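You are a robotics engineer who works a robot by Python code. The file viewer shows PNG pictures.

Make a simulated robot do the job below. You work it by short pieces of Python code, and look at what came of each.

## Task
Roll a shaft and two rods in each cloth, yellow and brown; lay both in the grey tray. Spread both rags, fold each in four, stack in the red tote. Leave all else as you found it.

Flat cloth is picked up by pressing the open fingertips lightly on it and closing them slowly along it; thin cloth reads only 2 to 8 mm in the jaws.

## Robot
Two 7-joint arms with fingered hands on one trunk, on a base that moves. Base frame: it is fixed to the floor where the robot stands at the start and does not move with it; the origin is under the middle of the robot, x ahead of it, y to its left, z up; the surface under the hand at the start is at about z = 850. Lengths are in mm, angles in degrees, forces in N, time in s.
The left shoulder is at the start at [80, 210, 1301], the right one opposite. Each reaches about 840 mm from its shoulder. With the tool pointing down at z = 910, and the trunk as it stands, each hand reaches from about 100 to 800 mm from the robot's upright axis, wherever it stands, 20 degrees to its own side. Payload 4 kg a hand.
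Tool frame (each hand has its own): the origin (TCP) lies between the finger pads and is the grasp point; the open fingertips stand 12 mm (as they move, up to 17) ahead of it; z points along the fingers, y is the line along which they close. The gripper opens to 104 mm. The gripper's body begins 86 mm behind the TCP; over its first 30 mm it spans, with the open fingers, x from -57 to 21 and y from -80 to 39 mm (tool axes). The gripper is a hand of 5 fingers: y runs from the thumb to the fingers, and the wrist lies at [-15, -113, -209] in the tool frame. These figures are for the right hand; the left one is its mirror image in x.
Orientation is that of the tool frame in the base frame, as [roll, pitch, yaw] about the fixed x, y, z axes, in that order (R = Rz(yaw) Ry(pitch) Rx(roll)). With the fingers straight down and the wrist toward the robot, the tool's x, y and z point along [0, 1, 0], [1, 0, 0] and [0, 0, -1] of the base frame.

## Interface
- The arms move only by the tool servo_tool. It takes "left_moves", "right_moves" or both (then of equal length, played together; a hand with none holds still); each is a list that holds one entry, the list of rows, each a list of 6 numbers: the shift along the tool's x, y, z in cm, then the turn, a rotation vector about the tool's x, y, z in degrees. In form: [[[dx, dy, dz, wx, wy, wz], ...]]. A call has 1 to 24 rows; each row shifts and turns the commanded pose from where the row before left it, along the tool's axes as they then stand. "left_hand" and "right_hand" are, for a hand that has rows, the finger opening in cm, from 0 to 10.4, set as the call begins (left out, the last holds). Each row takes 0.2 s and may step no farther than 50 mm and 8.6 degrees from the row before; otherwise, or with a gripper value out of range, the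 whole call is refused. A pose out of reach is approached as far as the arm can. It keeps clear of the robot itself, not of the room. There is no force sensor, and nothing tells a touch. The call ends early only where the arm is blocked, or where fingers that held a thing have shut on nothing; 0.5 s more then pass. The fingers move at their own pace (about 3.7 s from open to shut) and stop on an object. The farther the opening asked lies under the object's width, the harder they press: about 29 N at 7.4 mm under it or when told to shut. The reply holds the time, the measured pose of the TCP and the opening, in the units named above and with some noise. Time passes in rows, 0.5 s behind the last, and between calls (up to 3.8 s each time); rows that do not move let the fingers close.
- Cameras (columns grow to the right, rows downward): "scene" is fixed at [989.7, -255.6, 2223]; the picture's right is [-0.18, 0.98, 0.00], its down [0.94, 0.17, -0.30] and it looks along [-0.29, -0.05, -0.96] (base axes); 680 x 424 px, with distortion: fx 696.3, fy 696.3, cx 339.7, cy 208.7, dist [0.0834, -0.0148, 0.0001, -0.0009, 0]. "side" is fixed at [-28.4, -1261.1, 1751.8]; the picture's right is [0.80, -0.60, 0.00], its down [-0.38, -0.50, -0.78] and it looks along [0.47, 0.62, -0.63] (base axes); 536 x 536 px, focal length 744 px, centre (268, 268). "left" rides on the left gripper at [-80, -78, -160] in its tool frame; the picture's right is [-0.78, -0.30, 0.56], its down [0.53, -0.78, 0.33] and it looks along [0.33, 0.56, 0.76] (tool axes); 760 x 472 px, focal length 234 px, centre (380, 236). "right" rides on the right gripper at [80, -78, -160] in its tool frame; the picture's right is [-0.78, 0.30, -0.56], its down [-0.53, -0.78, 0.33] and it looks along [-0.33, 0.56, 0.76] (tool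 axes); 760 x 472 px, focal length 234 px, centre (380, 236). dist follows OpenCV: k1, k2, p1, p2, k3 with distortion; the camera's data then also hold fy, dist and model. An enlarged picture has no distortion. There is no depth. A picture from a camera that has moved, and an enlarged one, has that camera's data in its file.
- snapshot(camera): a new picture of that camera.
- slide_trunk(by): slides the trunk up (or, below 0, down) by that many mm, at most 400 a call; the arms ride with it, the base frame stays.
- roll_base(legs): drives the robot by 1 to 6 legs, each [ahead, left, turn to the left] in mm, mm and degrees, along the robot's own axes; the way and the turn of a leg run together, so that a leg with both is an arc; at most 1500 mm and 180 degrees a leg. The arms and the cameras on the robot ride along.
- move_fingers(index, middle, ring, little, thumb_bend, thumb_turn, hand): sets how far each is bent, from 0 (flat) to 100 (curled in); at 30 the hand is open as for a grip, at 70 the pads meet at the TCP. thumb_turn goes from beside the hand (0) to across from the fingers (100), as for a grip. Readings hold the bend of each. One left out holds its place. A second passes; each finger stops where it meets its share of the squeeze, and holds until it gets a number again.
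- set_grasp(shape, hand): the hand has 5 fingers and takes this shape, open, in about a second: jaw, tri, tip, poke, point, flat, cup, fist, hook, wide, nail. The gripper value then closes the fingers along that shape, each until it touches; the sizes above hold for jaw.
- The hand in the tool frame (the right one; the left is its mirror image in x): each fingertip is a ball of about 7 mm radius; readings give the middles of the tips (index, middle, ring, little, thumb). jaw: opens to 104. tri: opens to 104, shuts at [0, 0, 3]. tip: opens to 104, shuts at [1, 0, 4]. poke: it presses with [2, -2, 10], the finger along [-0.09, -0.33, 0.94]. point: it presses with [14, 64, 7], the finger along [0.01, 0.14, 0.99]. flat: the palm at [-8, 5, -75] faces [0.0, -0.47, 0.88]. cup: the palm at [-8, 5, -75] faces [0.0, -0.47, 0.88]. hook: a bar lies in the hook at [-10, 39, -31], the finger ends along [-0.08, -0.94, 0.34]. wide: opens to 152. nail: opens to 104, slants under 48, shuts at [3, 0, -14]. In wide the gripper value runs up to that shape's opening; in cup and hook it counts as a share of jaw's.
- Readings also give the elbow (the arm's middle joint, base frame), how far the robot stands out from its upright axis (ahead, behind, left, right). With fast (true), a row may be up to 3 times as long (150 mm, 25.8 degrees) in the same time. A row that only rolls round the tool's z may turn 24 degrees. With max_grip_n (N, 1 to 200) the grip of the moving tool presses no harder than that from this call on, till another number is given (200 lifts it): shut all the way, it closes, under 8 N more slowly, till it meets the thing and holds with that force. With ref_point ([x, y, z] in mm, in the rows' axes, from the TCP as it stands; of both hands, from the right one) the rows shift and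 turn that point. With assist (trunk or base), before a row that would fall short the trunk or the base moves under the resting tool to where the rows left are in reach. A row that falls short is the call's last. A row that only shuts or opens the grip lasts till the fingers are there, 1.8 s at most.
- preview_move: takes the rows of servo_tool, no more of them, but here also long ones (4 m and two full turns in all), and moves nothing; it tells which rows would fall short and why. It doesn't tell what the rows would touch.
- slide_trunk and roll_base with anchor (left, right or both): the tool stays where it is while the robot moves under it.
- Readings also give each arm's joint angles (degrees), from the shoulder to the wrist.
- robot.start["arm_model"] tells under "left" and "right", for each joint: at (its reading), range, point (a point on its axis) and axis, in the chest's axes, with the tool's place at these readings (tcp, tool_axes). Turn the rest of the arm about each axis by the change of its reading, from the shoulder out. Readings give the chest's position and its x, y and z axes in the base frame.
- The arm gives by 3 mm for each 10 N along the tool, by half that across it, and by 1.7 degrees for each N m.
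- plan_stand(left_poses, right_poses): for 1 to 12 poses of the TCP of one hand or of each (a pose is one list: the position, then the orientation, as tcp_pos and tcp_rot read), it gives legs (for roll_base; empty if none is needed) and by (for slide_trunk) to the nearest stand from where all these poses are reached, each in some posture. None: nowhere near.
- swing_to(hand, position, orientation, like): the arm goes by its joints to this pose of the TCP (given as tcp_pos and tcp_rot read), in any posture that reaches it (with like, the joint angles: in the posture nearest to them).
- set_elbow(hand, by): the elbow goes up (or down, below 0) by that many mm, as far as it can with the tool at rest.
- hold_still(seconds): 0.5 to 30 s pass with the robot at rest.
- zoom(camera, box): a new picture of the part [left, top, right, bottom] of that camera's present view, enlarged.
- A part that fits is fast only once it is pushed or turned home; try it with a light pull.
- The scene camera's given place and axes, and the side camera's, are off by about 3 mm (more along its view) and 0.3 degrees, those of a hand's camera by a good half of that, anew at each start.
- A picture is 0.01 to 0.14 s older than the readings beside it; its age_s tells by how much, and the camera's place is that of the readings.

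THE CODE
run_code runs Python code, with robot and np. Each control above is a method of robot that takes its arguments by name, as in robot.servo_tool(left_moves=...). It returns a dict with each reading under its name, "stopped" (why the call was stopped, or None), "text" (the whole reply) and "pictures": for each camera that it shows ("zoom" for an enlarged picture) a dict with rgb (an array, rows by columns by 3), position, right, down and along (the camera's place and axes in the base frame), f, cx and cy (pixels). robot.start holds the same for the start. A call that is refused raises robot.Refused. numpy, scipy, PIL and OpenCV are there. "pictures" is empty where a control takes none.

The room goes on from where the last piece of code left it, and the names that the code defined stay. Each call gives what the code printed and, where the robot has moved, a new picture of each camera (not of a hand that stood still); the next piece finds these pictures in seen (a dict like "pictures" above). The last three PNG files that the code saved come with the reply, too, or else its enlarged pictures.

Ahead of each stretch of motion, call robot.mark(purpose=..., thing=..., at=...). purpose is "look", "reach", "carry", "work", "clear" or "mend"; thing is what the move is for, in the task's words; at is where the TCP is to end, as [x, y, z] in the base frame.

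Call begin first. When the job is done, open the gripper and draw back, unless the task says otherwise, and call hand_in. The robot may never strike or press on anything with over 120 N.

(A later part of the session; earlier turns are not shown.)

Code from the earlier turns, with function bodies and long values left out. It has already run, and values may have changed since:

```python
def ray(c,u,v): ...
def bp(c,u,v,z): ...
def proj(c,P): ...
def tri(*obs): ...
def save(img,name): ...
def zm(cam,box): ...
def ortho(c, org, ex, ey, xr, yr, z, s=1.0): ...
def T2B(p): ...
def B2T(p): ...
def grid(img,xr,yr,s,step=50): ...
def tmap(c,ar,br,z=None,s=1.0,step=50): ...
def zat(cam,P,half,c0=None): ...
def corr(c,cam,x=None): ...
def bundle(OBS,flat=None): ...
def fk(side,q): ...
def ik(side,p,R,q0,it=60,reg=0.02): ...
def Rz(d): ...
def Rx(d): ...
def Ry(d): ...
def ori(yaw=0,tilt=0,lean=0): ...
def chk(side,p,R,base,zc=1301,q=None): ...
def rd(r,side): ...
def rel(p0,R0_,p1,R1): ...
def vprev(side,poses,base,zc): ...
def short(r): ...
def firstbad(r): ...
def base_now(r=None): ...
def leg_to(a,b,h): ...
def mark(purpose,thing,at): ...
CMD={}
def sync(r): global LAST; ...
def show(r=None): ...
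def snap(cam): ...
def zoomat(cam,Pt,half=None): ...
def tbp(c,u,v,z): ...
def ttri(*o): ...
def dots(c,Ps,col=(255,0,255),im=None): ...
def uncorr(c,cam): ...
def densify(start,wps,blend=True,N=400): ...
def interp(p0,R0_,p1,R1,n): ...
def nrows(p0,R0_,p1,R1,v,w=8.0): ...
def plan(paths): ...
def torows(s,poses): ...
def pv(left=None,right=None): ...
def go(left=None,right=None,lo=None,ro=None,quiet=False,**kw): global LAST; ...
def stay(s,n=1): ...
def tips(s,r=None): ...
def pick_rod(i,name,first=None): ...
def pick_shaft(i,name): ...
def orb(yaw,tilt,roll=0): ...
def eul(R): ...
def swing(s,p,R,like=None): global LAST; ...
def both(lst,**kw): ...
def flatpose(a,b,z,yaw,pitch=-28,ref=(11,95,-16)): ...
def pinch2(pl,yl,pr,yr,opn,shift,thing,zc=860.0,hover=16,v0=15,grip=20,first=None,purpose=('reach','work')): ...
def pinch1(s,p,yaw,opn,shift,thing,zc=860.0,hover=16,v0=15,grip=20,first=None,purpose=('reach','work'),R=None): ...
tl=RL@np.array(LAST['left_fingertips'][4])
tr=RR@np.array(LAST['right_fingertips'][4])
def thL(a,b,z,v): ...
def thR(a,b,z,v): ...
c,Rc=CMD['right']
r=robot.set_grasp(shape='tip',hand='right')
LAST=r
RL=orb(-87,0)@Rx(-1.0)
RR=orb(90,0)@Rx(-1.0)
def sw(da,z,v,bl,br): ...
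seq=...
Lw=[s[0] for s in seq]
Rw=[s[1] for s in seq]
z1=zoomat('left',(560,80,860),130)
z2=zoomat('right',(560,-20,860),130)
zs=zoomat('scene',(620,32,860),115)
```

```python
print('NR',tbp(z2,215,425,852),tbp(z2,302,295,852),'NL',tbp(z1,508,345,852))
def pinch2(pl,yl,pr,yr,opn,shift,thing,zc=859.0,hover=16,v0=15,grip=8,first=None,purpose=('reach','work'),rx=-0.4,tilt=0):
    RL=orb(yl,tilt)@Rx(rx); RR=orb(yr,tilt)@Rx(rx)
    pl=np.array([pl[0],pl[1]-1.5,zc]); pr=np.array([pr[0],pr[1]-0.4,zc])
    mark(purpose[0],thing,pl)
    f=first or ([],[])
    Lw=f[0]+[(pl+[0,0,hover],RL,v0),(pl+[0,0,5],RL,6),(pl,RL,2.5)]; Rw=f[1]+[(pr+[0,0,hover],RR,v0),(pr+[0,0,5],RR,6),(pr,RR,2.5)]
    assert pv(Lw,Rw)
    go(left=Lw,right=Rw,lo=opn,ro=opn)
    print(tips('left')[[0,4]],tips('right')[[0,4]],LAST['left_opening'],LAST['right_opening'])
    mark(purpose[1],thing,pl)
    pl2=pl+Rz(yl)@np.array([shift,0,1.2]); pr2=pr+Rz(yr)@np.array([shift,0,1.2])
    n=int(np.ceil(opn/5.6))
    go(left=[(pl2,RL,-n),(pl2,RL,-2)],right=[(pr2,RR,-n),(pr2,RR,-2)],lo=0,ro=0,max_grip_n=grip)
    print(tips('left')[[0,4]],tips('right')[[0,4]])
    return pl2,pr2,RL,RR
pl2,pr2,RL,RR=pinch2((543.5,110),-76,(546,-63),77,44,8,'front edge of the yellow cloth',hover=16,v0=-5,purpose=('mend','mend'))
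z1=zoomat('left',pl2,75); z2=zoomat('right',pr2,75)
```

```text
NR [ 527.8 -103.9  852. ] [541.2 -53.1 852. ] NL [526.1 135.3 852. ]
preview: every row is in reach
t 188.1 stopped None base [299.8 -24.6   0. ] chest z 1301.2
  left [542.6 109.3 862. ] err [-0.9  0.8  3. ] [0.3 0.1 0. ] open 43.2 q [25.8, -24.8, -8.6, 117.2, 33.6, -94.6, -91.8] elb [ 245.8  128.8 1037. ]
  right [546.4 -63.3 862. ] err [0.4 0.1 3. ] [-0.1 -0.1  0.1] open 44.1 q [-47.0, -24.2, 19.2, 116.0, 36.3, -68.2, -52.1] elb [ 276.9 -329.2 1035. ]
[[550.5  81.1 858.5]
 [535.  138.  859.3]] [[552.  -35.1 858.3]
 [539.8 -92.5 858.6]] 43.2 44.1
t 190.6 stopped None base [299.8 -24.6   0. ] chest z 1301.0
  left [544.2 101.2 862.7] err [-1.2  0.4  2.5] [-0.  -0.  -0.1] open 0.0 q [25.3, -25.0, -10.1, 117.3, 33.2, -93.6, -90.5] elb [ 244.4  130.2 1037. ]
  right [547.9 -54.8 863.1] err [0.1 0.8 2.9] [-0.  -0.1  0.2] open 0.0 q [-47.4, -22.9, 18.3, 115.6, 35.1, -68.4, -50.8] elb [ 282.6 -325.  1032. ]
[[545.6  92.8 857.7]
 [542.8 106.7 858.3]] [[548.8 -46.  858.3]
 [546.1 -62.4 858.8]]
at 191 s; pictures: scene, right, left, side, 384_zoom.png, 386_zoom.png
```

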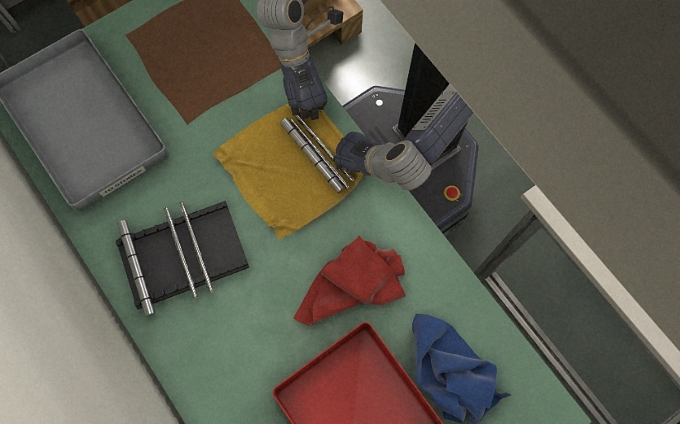

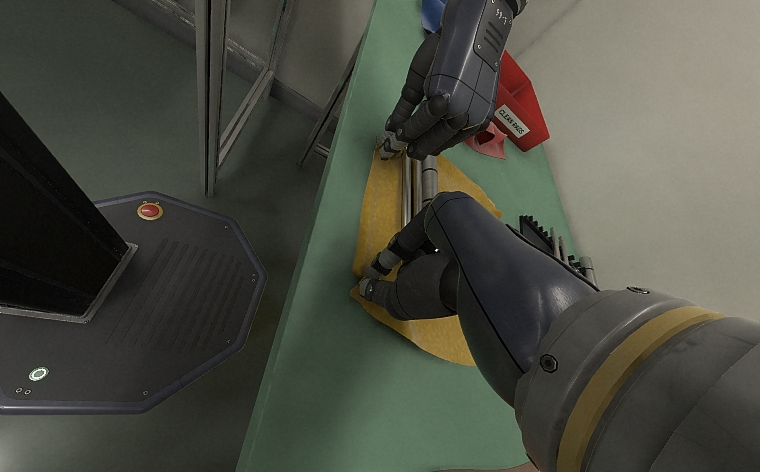

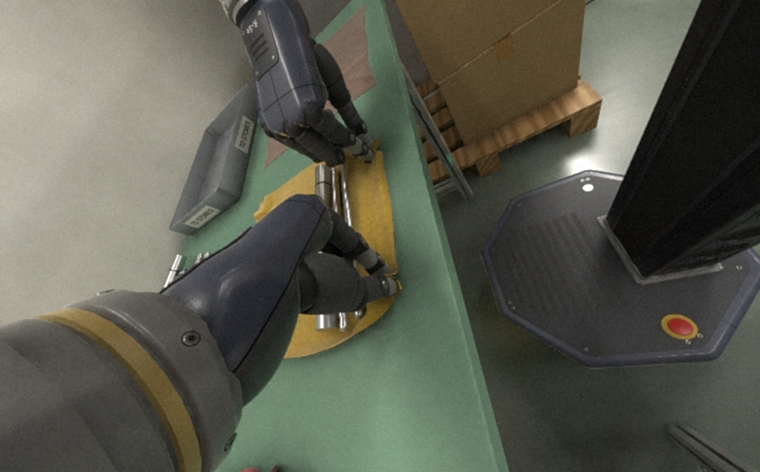

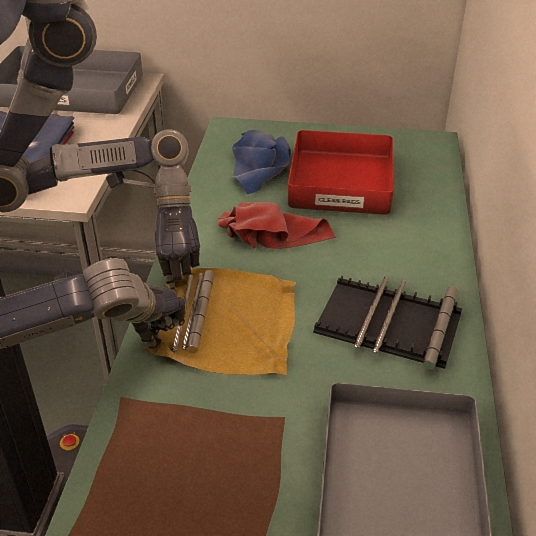

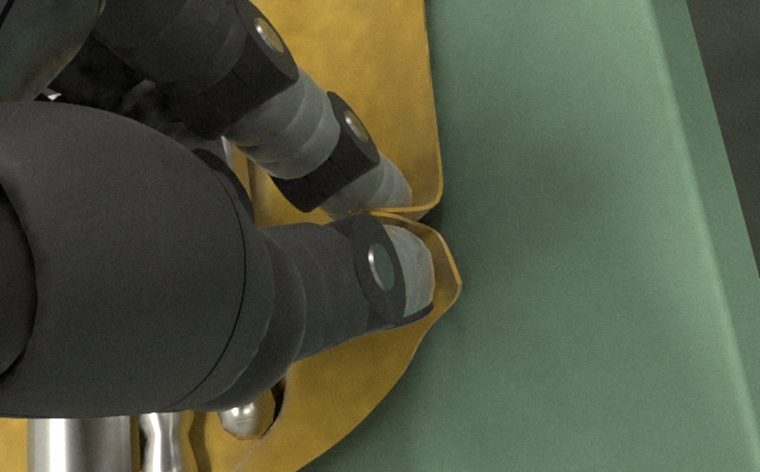

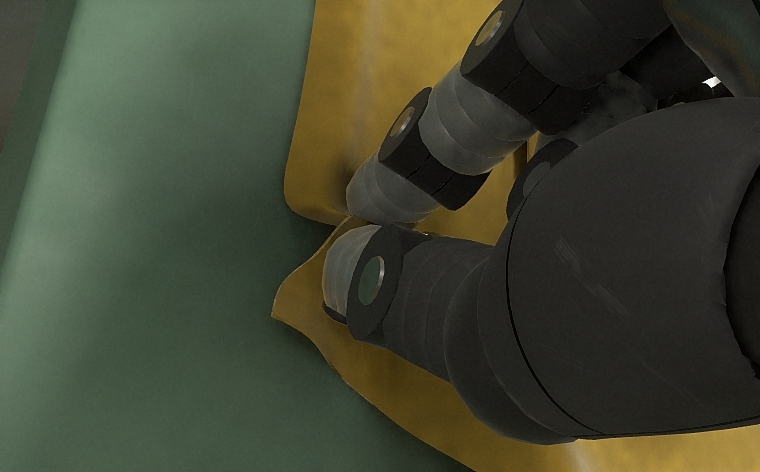

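```python
mark('mend','flap of the yellow cloth over the parts',(632,101,885))
bl,br=pl2[1],pr2[1]
seq=[(551,872,0,6,0),(566,886,5,7,1),(595,892,10,8,2),(620,890,14,6,4),(633,885,15,4,5)]
Lw=[((a-2.5,bl+w,z),Ry(t)@RL,v) for a,z,t,v,w in seq]; Rw=[((a+2.5,br-w,z),Ry(t)@RR,v) for a,z,t,v,w in seq]
if pv(Lw,Rw): go(Lw,Rw)
z1=zoomat('left',CMD['left'][0],110); z2=zoomat('right',CMD['right'][0],110); z3=zoomat('side',(615,-20,870),50)
```

```text
preview: every row is in reach
t 195.4 stopped None base [299.8 -24.6   0. ] chest z 1301.0
  left [630.4 105.4 886.6] err [-0.1 -0.3  1.6] [ 0.1 -0.1  0. ] open 0.0 q [22.1, 5.5, -17.4, 98.7, 39.2, -107.3, -65.2] elb [ 383.2  198.3 1001. ]
  right [636.  -59.4 885.4] err [0.5 1.2 0.4] [ 0.3  0.2 -0. ] open 0.0 q [-39.1, 8.4, 32.3, 96.1, 33.2, -101.1, -57.7] elb [ 391.7 -204.9 1002. ]
at 196 s; pictures: scene, right, left, side, 391_zoom.png, 393_zoom.png, 395_zoom.png
```

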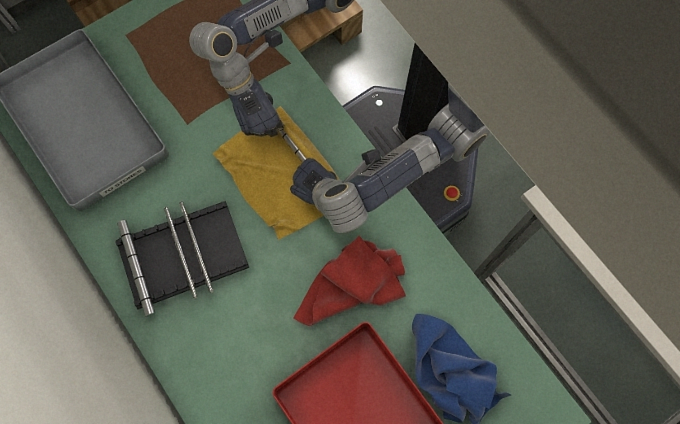

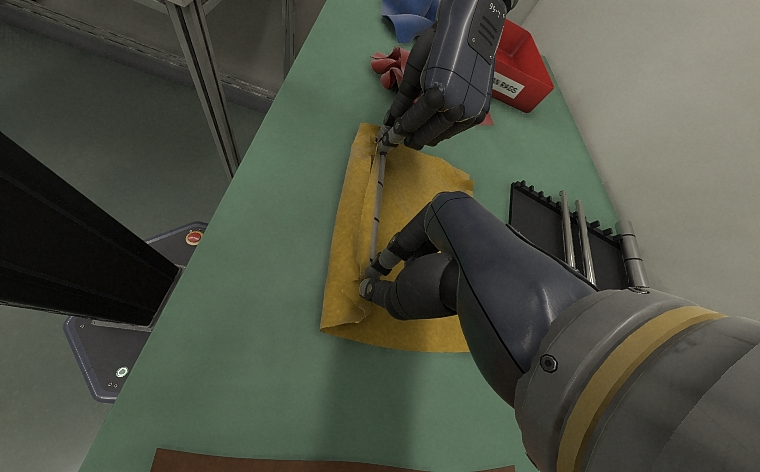

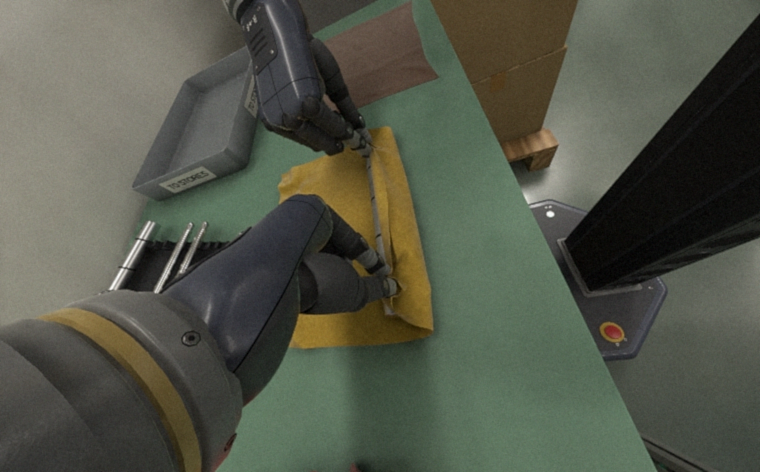

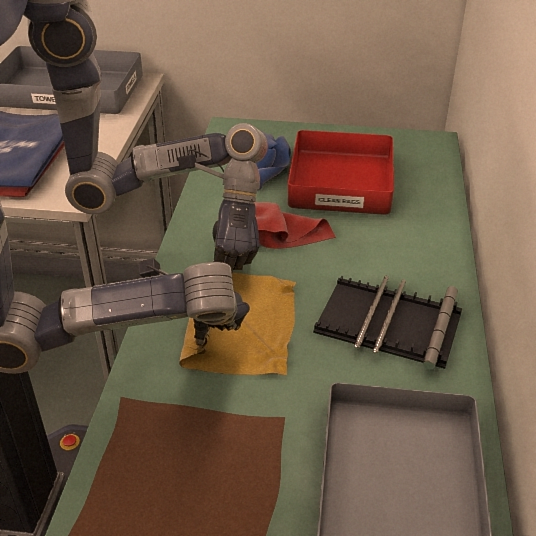

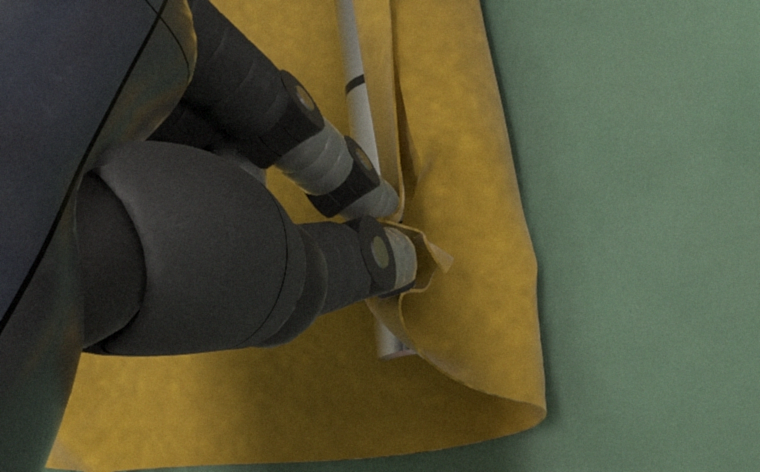

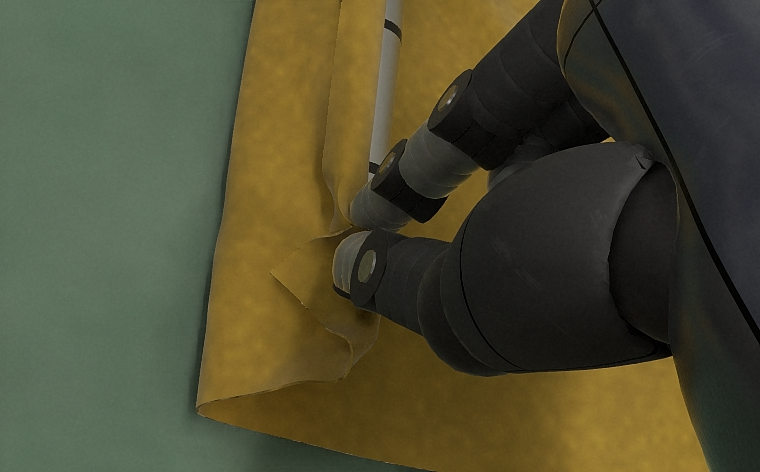

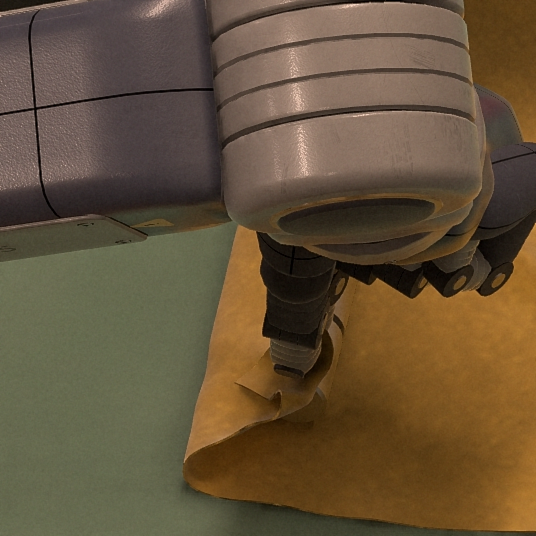

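```python
print('rear R',ttri((z2,197,410),(z3,184,470)),'rear mid',tbp(z2,215,250,857),tbp(z1,535,265,857),'L',tbp(z1,546,410,857))
print('shaft front',tbp(z2,392,120,864),tbp(z2,402,10,864),tbp(z1,378,350,864),tbp(z1,347,100,864))
```

```text
rear R (array([ 604.8, -101.5,  860.1]), array([0.4, 0.4])) rear mid [600.7 -63.9 857. ] [598.2 112.5 857. ] L [602.4 146.6 857. ]
shaft front [640.6 -19.8 864. ] [639.3  17.3 864. ] [640.1 128.2 864. ] [641.6  57.1 864. ]
at 196 s; pictures: none, as the robot has not moved
```

```python
cl,Rl=CMD['left']; cr,Rr_=CMD['right']
go(left=[(cl+[9,2,-1.5],Rl,3),(cl+[16,4,-6],Rl,3)],right=[(cr+[7,-2,-1.5],Rr_,3),(cr+[12,-4,-6],Rr_,3)],quiet=True)
cl,Rl=CMD['left']; cr,Rr_=CMD['right']
go(left=[(cl+[1,15,0],Rl,-7)],right=[(cr+[1,-15,0],Rr_,-7)],lo=40,ro=40,quiet=True)
cl,Rl=CMD['left']; cr,Rr_=CMD['right']
go(left=[(cl+[12,0,-1],Rl,5),(cl+[45,0,20],orb(-80,0),12)],right=[(cr+[12,0,-1],Rr_,5),(cr+[45,3,20],orb(80,0),12)])
z1=zoomat('left',(630,80,865),130); z2=zoomat('right',(630,-20,865),130); z3=zoomat('side',(630,-20,865),50)
```

```text
t 201.2 stopped None base [299.8 -24.6   0. ] chest z 1300.7
  left [691.5 125.4 900.4] err [-1.   0.7  1.4] [ 0.2  0.1 -0. ] open 40.5 q [23.3, 10.3, -16.2, 97.5, 40.7, -101.8, -76.7] elb [ 406.   207.9 1002. ]
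  right [693.9 -77.9 900. ] err [ 0.4 -1.3  1. ] [-0.   0.3  0. ] open 39.6 q [-37.4, 11.9, 35.2, 97.3, 29.4, -97.3, -71.1] elb [ 407.5 -193.8 1004. ]
at 201 s; pictures: scene, right, left, side, 401_zoom.png, 403_zoom.png, 405_zoom.png
```

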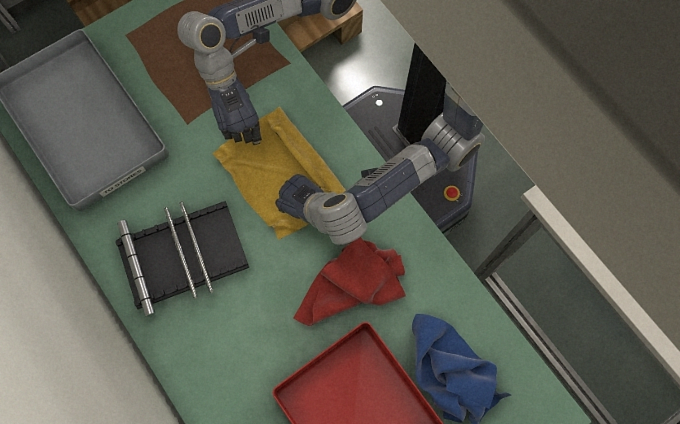

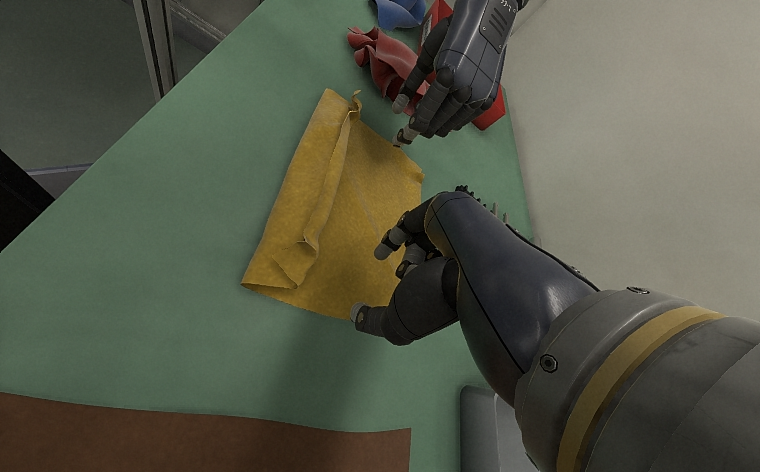

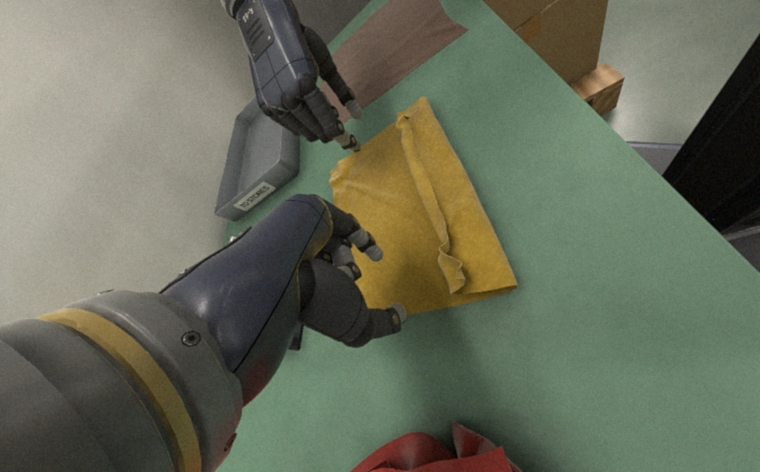

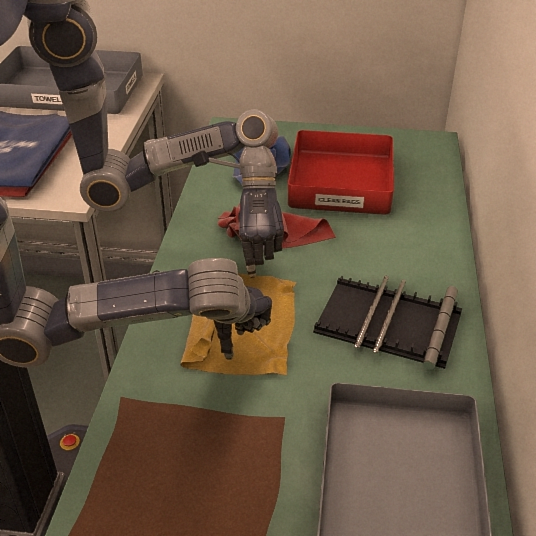

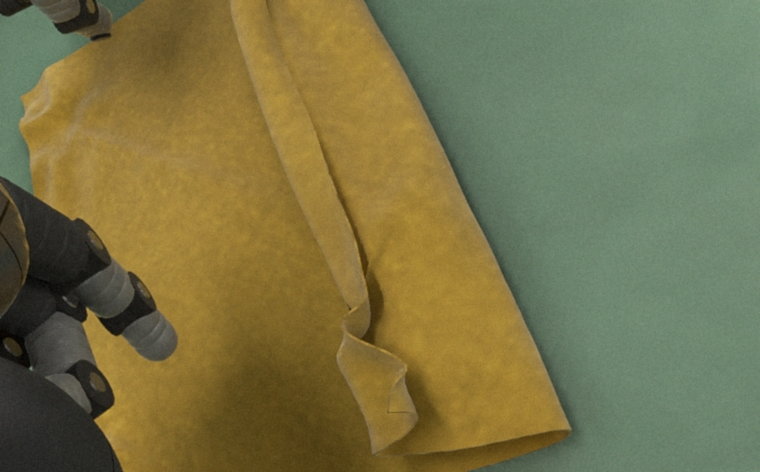

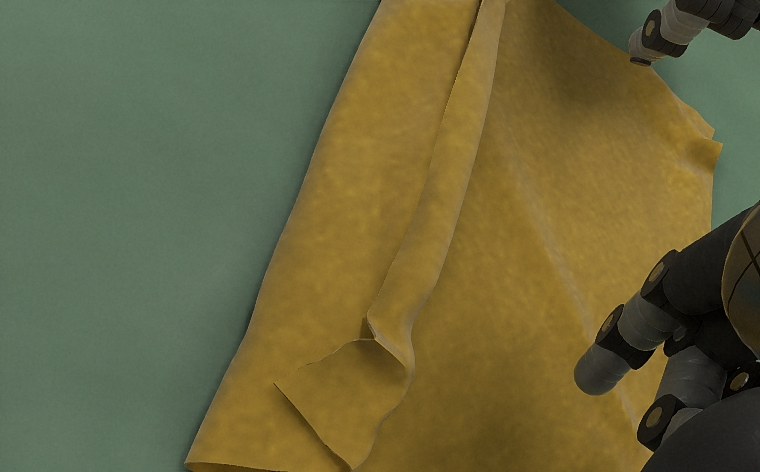

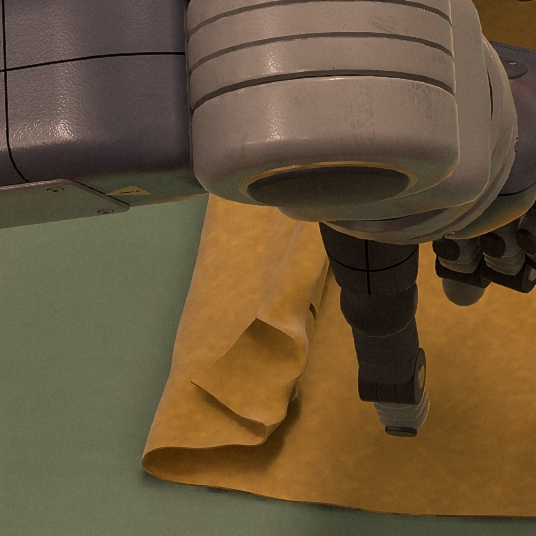

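```python
zs=zoomat('scene',(700,32,860),115); zd=zoomat('side',(720,32,855),85)
save(np.hstack([tmap(zs,(580,820),(-130,190),z=853,s=2,step=20),tmap(zd,(580,820),(-130,190),z=852,s=2,step=20)]),'a.png')
print('hem fold',ttri((z1,345,315),(snap('right'),352,112)), 'rear',tbp(z2,250,330,857),tbp(z1,505,285,857))
```

```text
hem fold (array([639.8, 109.5, 884.4]), array([3.6, 3.6])) rear [607.2 -61.9 857. ] [603.5 107.  857. ]
at 201 s; pictures: a.png
```

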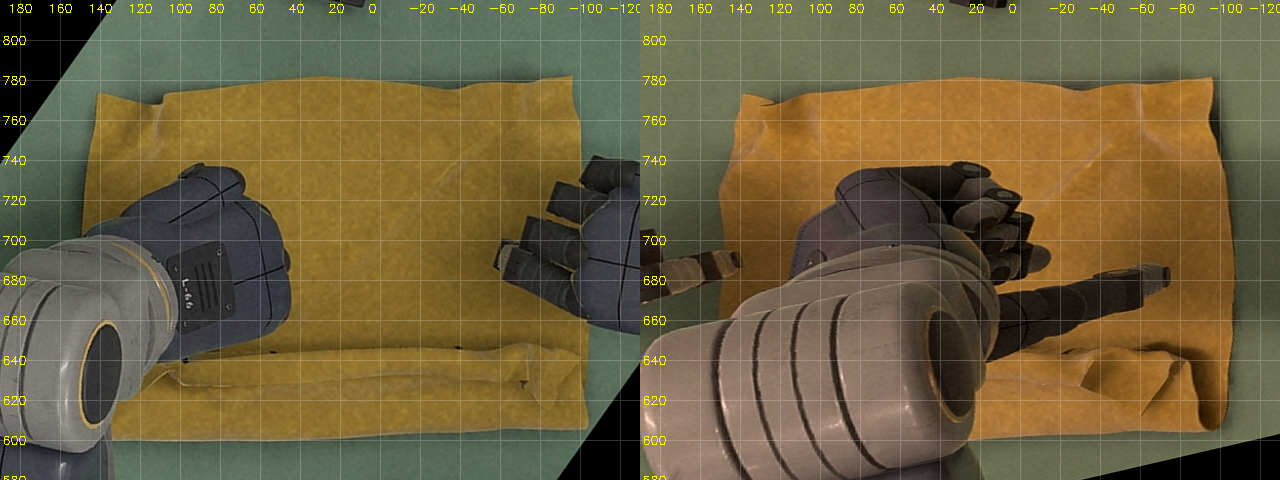

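```python
pl2,pr2,RL,RR=pinch2((762.5,103),-86,(766,-59),88,44,6,'far edge of the yellow cloth',hover=18,v0=14)
z1=zoomat('left',pl2,75); z2=zoomat('right',pr2,75)
```

```text
preview: every row is in reach
t 203.7 stopped None base [299.8 -24.6   0. ] chest z 1301.0
  left [761.5 102.2 862.2] err [-1.   0.7  3.2] [-0.1 -0.2  0.2] open 43.8 q [16.9, 23.0, -18.3, 74.7, 44.4, -92.0, -82.3] elb [ 470.6  224.7 1017. ]
  right [766.  -59.9 862.2] err [ 0.  -0.5  3.2] [-0.2  0.2 -0.1] open 43.2 q [-28.6, 27.1, 31.6, 71.7, 23.4, -93.6, -86.2] elb [ 479.3 -163.  1026. ]
[[763.6  73.2 858.2]
 [759.  132.1 858.7]] [[767.5 -31.1 858.2]
 [764.7 -89.6 858.9]] 43.8 43.2
t 208.8 stopped None base [299.8 -24.6   0. ] chest z 1300.8
  left [762.6  96.1 863.3] err [-0.3  0.5  3.1] [-0.3 -0.2  0.2] open 0.0 q [16.2, 23.1, -18.4, 74.7, 44.6, -91.5, -81.5] elb [ 471.3  224.  1017. ]
  right [767.2 -53.3 862.8] err [1.  0.1 2.6] [ 0.2  0.1 -0. ] open 0.0 q [-29.0, 27.4, 31.4, 71.2, 23.7, -93.0, -85.8] elb [ 479.3 -161.6 1027. ]
[[762.7  83.9 859.1]
 [761.   97.5 859.4]] [[767.2 -40.7 857.1]
 [768.5 -55.3 860. ]]
at 209 s; pictures: scene, right, left, side, 416_zoom.png, 418_zoom.png
```

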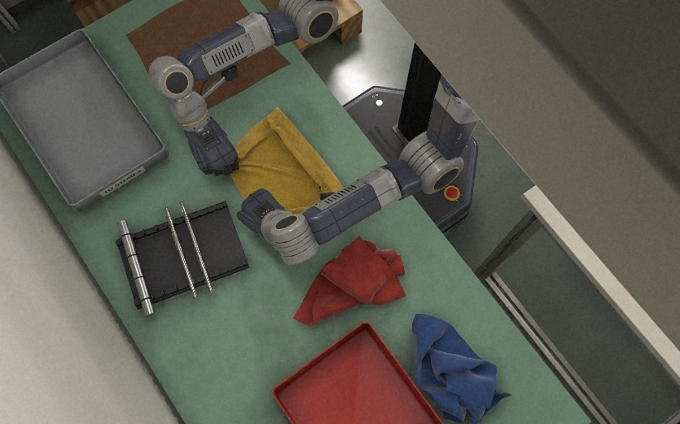

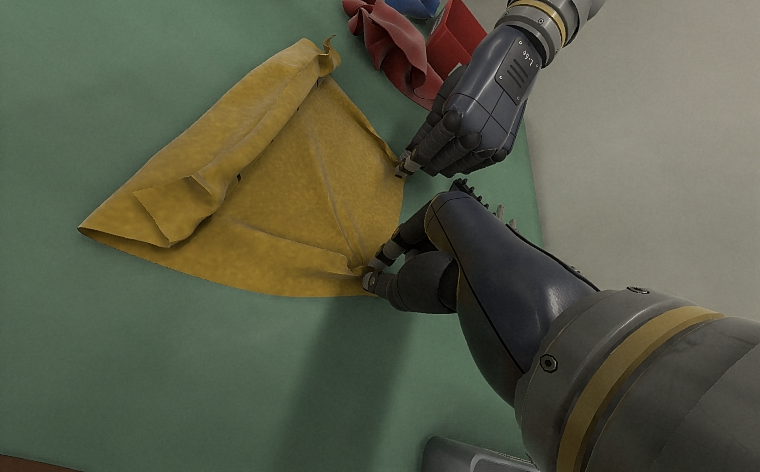

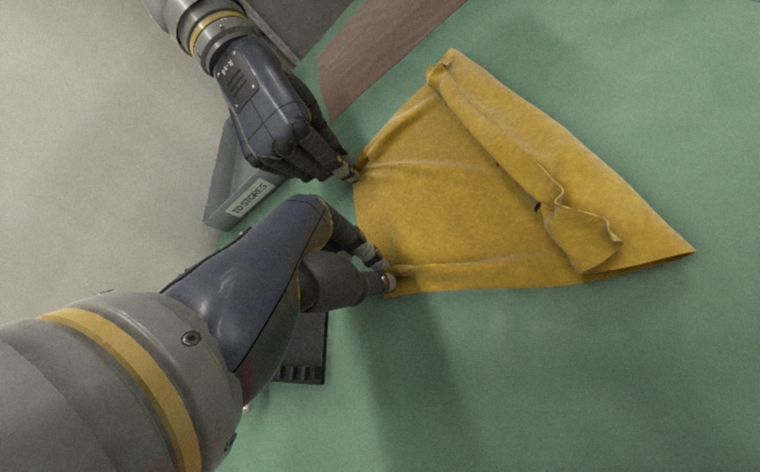

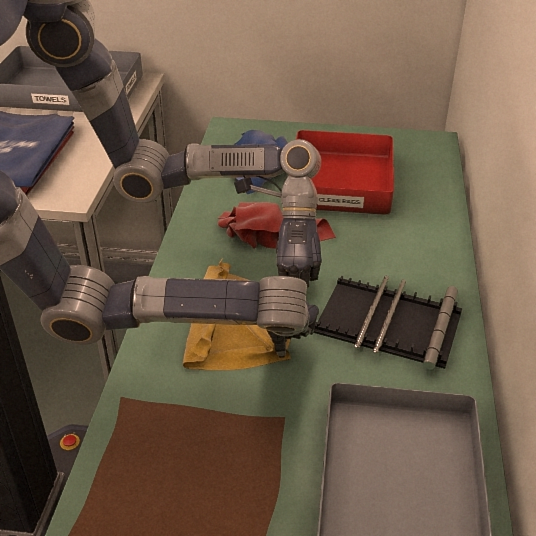

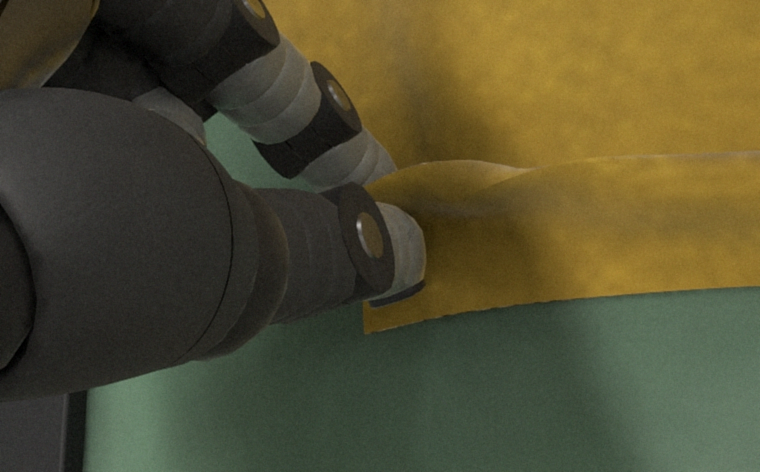

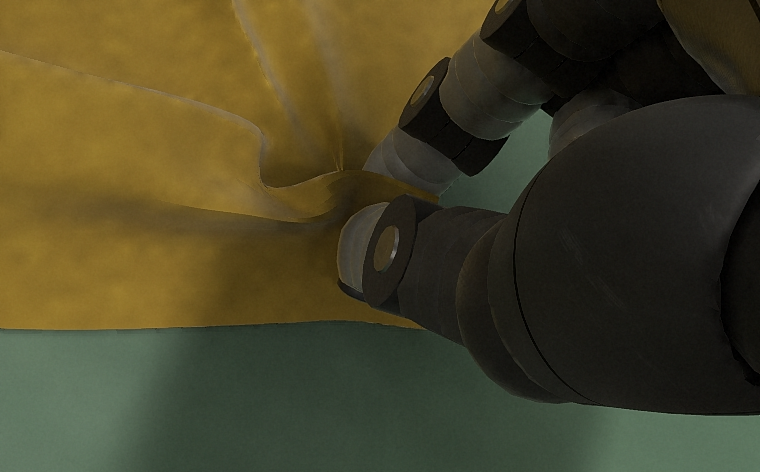

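```python
def invol(Ca,L0,phi,slack,rho=12,Cz=861.5):
    f=np.radians(phi); L=L0-rho*f-slack
    return Ca+rho*np.sin(f)+L*np.cos(f), Cz-rho*np.cos(f)+L*np.sin(f)+4
def tailpath(phis,Cl,Cr,Ll,Lr,bl,br,RL,RR,v=15):
    Lw=[];Rw=[]
    for ph in phis:
        s=np.interp(ph,[0,30,90,180],[0,2,5,9]); t=np.interp(ph,[0,180],[0,-38]); w=np.interp(ph,[0,40],[0,3])
        a,z=invol(Cl,Ll,ph,s); Lw.append(((a,bl+w,z),Ry(t)@RL,v))
        a,z=invol(Cr,Lr,ph,s); Rw.append(((a,br-w,z),Ry(t)@RR,v))
    return Lw,Rw
bl,br=pl2[1],pr2[1]
TP=(633,637,129,130,bl,br,RL,RR)
Lw,Rw=tailpath([12,25,40,55,70,85,100,115,130,145,160,172,182],*TP); print(np.array([w[0] for w in Lw]))
mark('work','far half of the yellow cloth round the bundle',Lw[-1][0])
if pv(Lw,Rw): go(Lw[:7],Rw[:7])
z1=zoomat('left',(630,60,900),160); z2=zoomat('right',(630,0,900),160); z3=zoomat('side',(630,-20,900),70)
```

```text
[[758.4  96.4 879.9]
 [748.7  97.4 906.2]
 [731.2  98.5 932.2]
 [708.3  98.5 952.2]
 [682.   98.5 965.1]
 [654.2  98.5 970.5]
 [627.   98.5 968.6]
 [602.1  98.5 960.1]
 [581.1  98.5 946. ]
 [565.2  98.5 927.6]
 [555.   98.5 906.7]
 [551.2  98.5 889.1]
 [550.7  98.5 874.6]]
preview: every row is in reach
t 213.6 stopped None base [299.8 -24.6   0. ] chest z 1301.1
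  left [625.6  97.3 969.9] err [-1.4 -1.2  1.3] [ 0.  -0.   0.2] open 0.0 q [23.1, -11.3, -14.0, 128.6, 38.4, -98.6, -90.3] elb [ 303.5  162.7 1011. ]
  right [631.9 -56.4 970. ] err [ 1.1 -0.   0.4] [ 0.2  0.1 -0.1] open 0.0 q [-45.1, -7.6, 25.9, 125.8, 31.1, -84.8, -67.8] elb [ 330.8 -265.6 1006. ]
at 214 s; pictures: scene, right, left, side, 423_zoom.png, 425_zoom.png, 427_zoom.png
```

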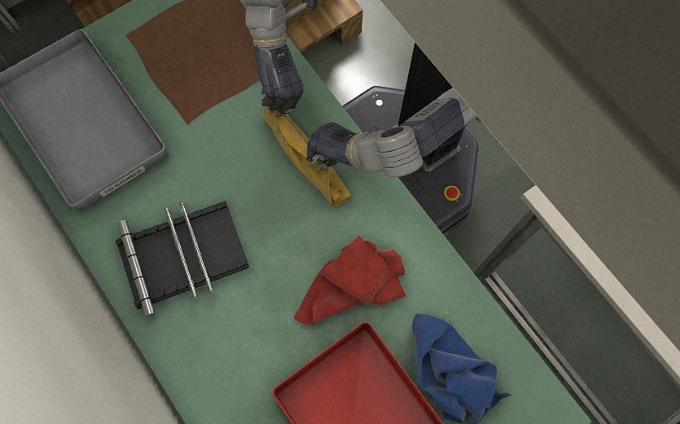

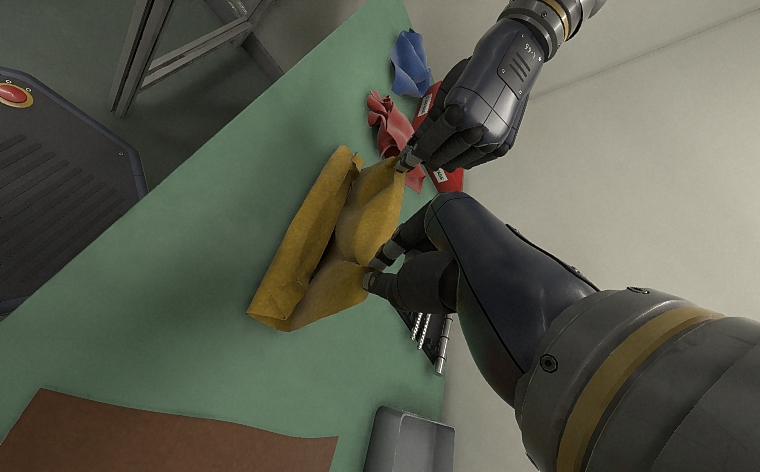

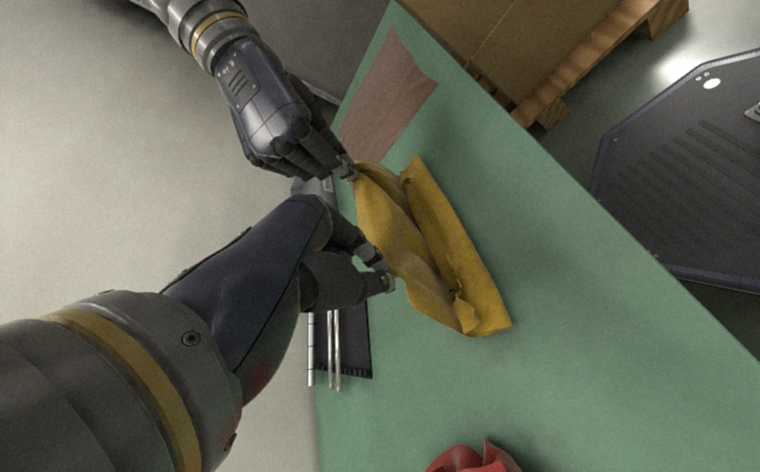

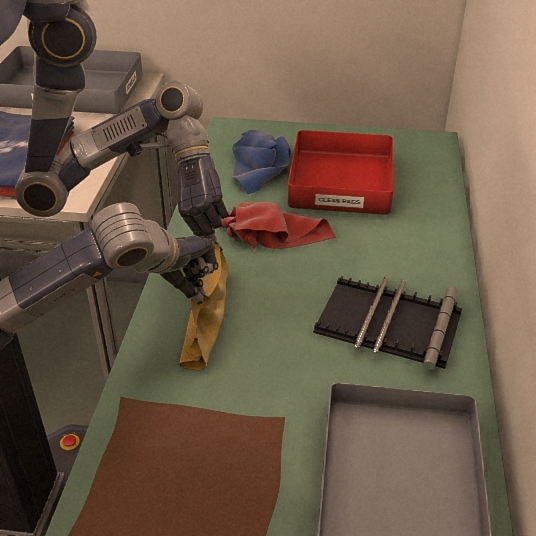

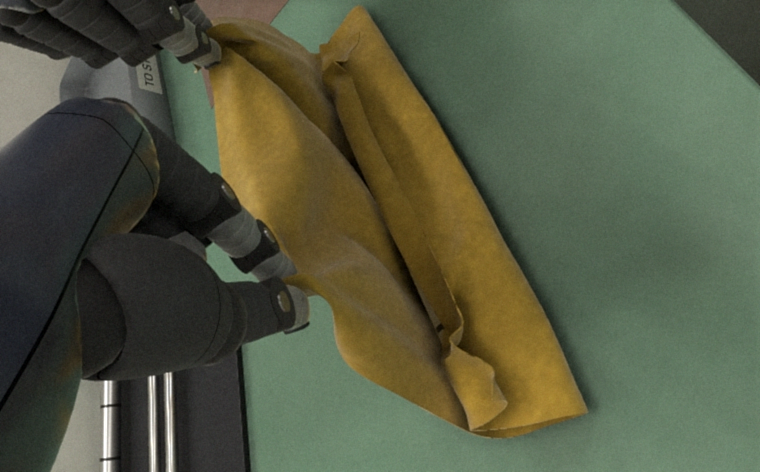

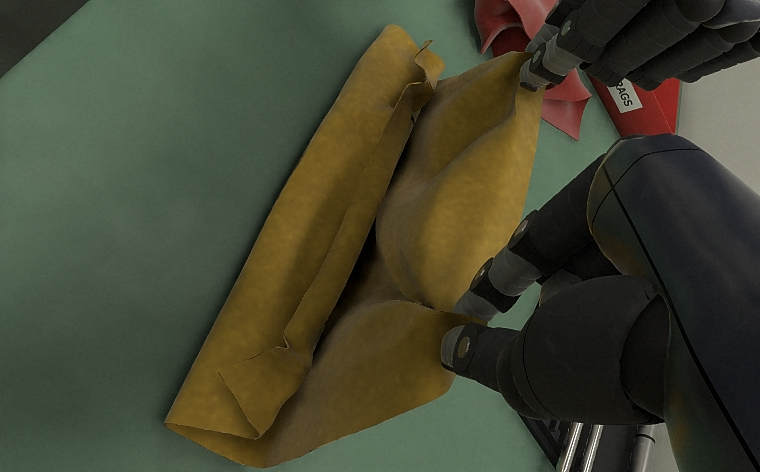

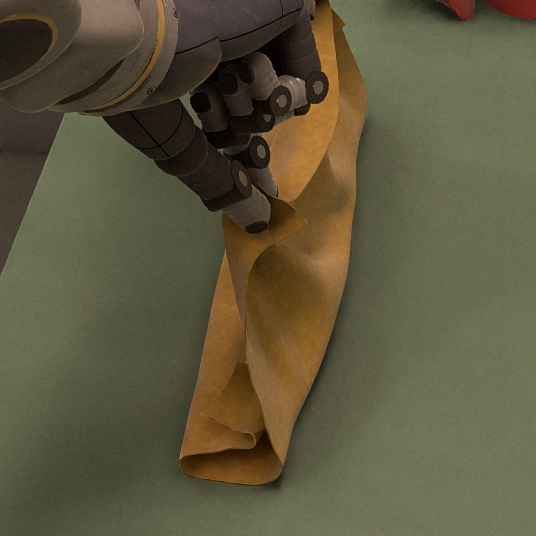

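```python
for uv in[(284,465),(322,355),(350,260),(357,180),(367,100),(181,462),(205,330)]: print(uv,tbp(z3,*uv,863))
for uv in[(166,422),(240,270),(330,110)]: print('rear',tbp(z2,*uv,857))
zs=zoomat('scene',(640,32,870),100); save(tmap(zs,(560,720),(-130,190),z=862,s=3,step=20),'a.png')
```

```text
(284, 465) [ 651.3 -101.7  863. ]
(322, 355) [655.1 -33.6 863. ]
(350, 260) [656.4  29.7 863. ]
(357, 180) [649.8  85.9 863. ]
(367, 100) [644.2 146.1 863. ]
(181, 462) [ 607.3 -105.7  863. ]
(205, 330) [600.  -24.8 863. ]
rear [ 605.3 -102.   857. ]
rear [599.2 -34.9 857. ]
rear [595.8  68.7 857. ]
at 218 s; pictures: a.png
```

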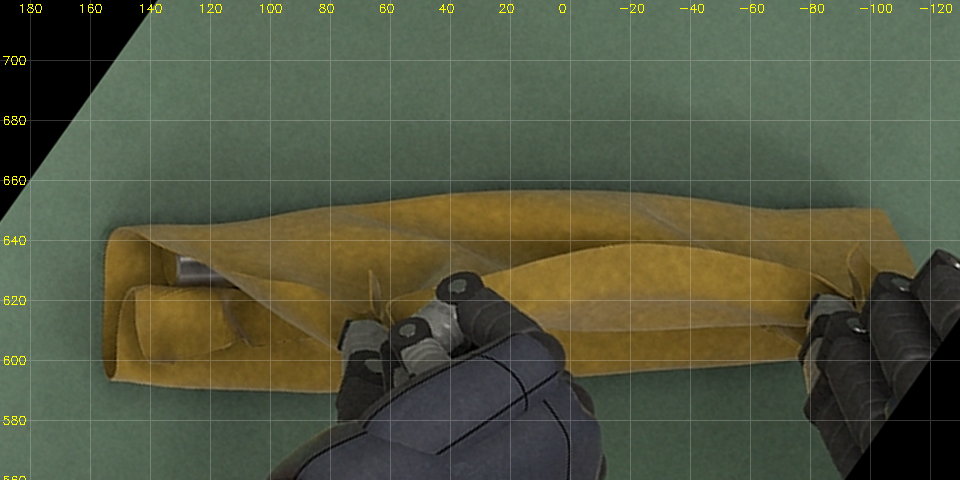

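```python
Lw,Rw=tailpath([112,128,144,160,172,183],629,636,131,130,bl+6,br-6,RL,RR,v=13)
if pv(Lw,Rw): go(Lw,Rw)
z3=zoomat('side',(600,-10,870),65); zs=zoomat('scene',(600,32,870),100); save(tmap(zs,(500,700),(-130,190),z=862,s=3,step=20),'a.png'); save(z3['rgb'],'b.png')
```

```text
preview: every row is in reach
t 226.4 stopped None base [299.8 -24.6   0. ] chest z 1301.2
  left [544.1 103.6 873.8] err [-0.8 -0.9  0.7] [ 0.2  0.2 -0.1] open 0.0 q [19.0, -48.6, 3.4, 120.3, 59.6, -64.7, -144.4] elb [ 152.2  110.3 1118. ]
  right [553.6 -62.5 873.5] err [ 0.8 -0.1  0.3] [0.2 0.1 0.1] open 0.0 q [-45.2, -43.0, 0.8, 119.4, 11.6, -24.7, -64.5] elb [ 223.7 -386.4 1095. ]
at 227 s; pictures: scene, right, left, side, a.png, b.png
```

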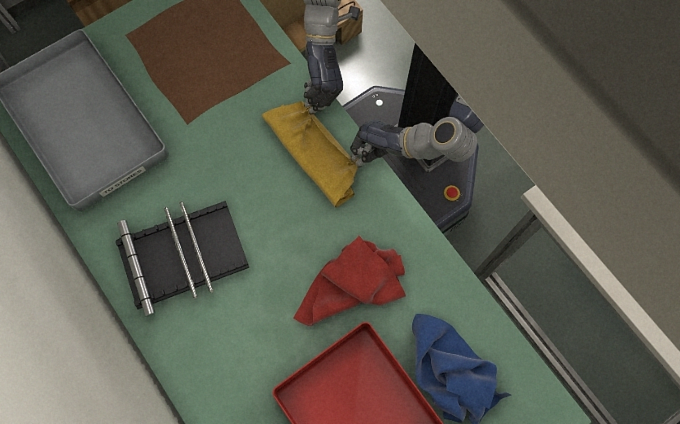

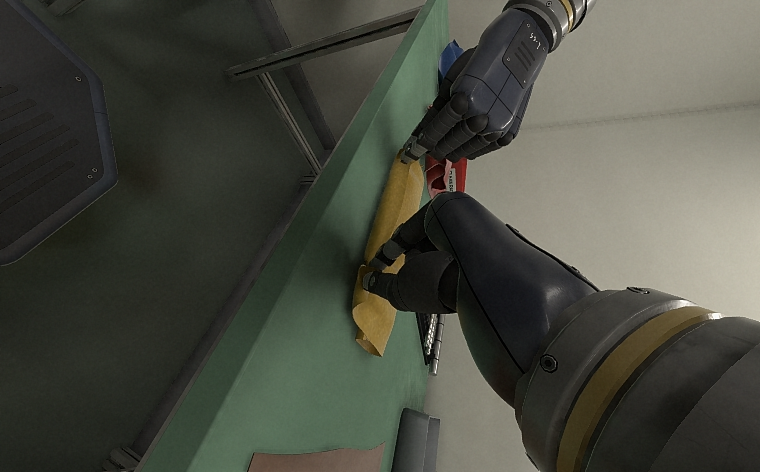

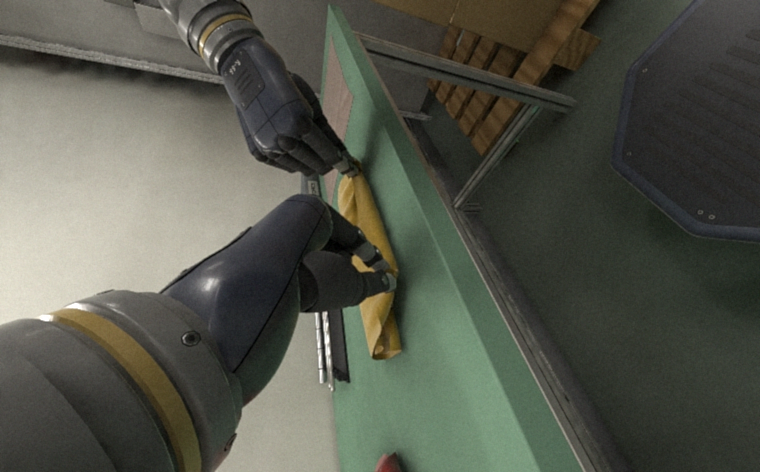

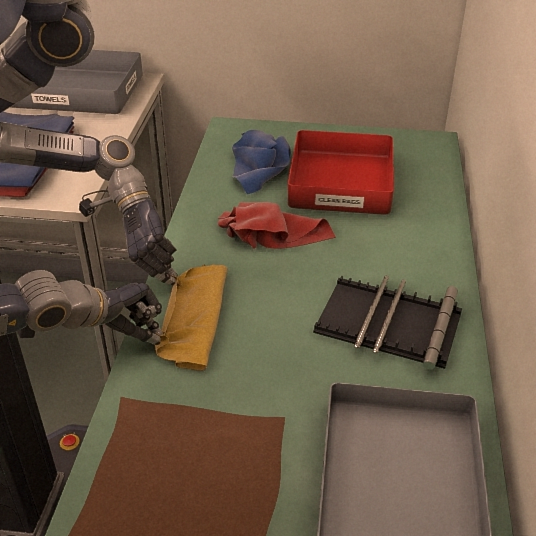

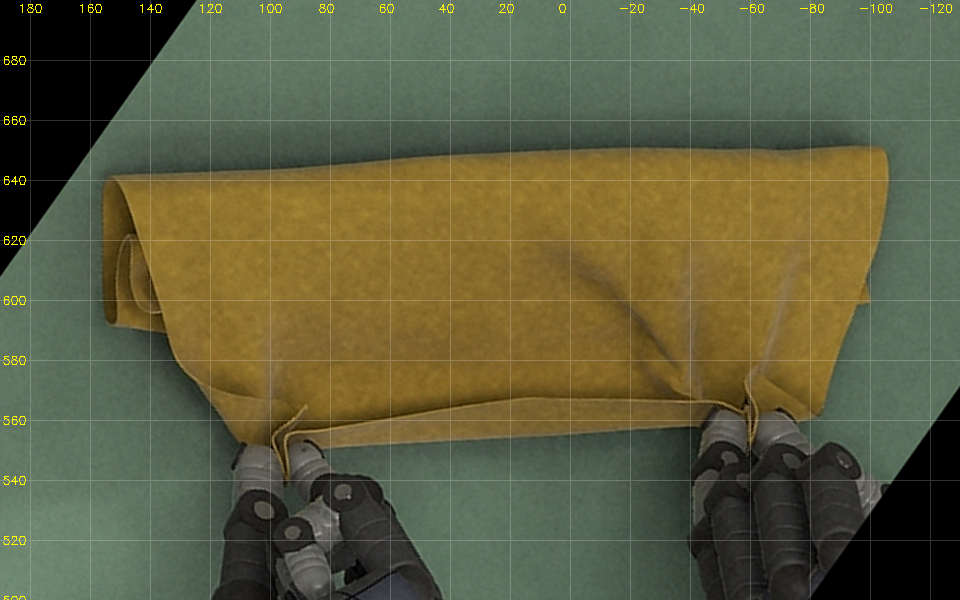

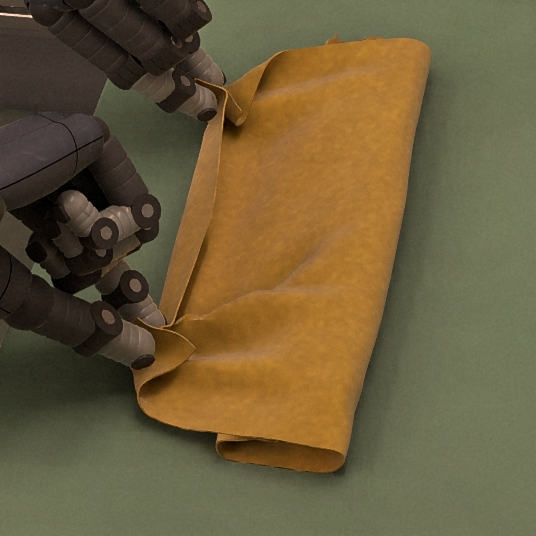

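```python
cl,Rl=CMD['left']; cr,Rr_=CMD['right']
go(left=[(cl+[-2,1,-7],Rl,3)],right=[(cr+[-2,-1,-7],Rr_,3)],quiet=True)
mark('clear','tail of the yellow cloth',(560,240,950))
cl,Rl=CMD['left']; cr,Rr_=CMD['right']
go(left=[(cl+[0,14,0],Rl,-7)],right=[(cr+[0,-14,0],Rr_,-7)],lo=38,ro=38,quiet=True)
cl,Rl=CMD['left']; cr,Rr_=CMD['right']
Lw=[(cl+[-14,2,1],Rl,5),(cl+[-14,15,38],orb(-70,-28),14),((570,250,960),orb(-30,-5),24)]
Rw=[(cr+[-14,-2,1],Rr_,5),(cr+[-14,-5,38],orb(72,-28),14),((580,-45,935),orb(25,-5),24)]
if pv(Lw,Rw): go(Lw,Rw)
z3=zoomat('side',(600,-10,870),65); zs=zoomat('scene',(600,32,870),100); save(tmap(zs,(500,700),(-130,190),z=860,s=3,step=20),'a.png'); save(z3['rgb'],'b.png')
zt=zoomat('scene',(965,-300,870),150); save(tmap(zt,(820,1120),(-520,-100),z=897,s=2,step=20),'c.png')
```

```text
preview: every row is in reach
t 237.1 stopped None base [299.8 -24.6   0. ] chest z 1301.4
  left [569.2 249.7 961.2] err [-0.8 -0.3  1.2] [ 0.1 -0.   0.1] open 36.6 q [17.7, -22.2, 31.0, 132.0, 50.4, -93.8, -64.0] elb [ 257.2  140.  1030. ]
  right [582.1 -44.6 935.2] err [2.1 0.4 0.2] [-0.   0.1 -0.2] open 36.9 q [21.7, -41.7, -47.0, 128.2, -22.3, -55.1, -13.7] elb [ 177.3 -166.5 1087. ]
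at 237 s; pictures: scene, right, left, side, a.png, b.png, c.png
```

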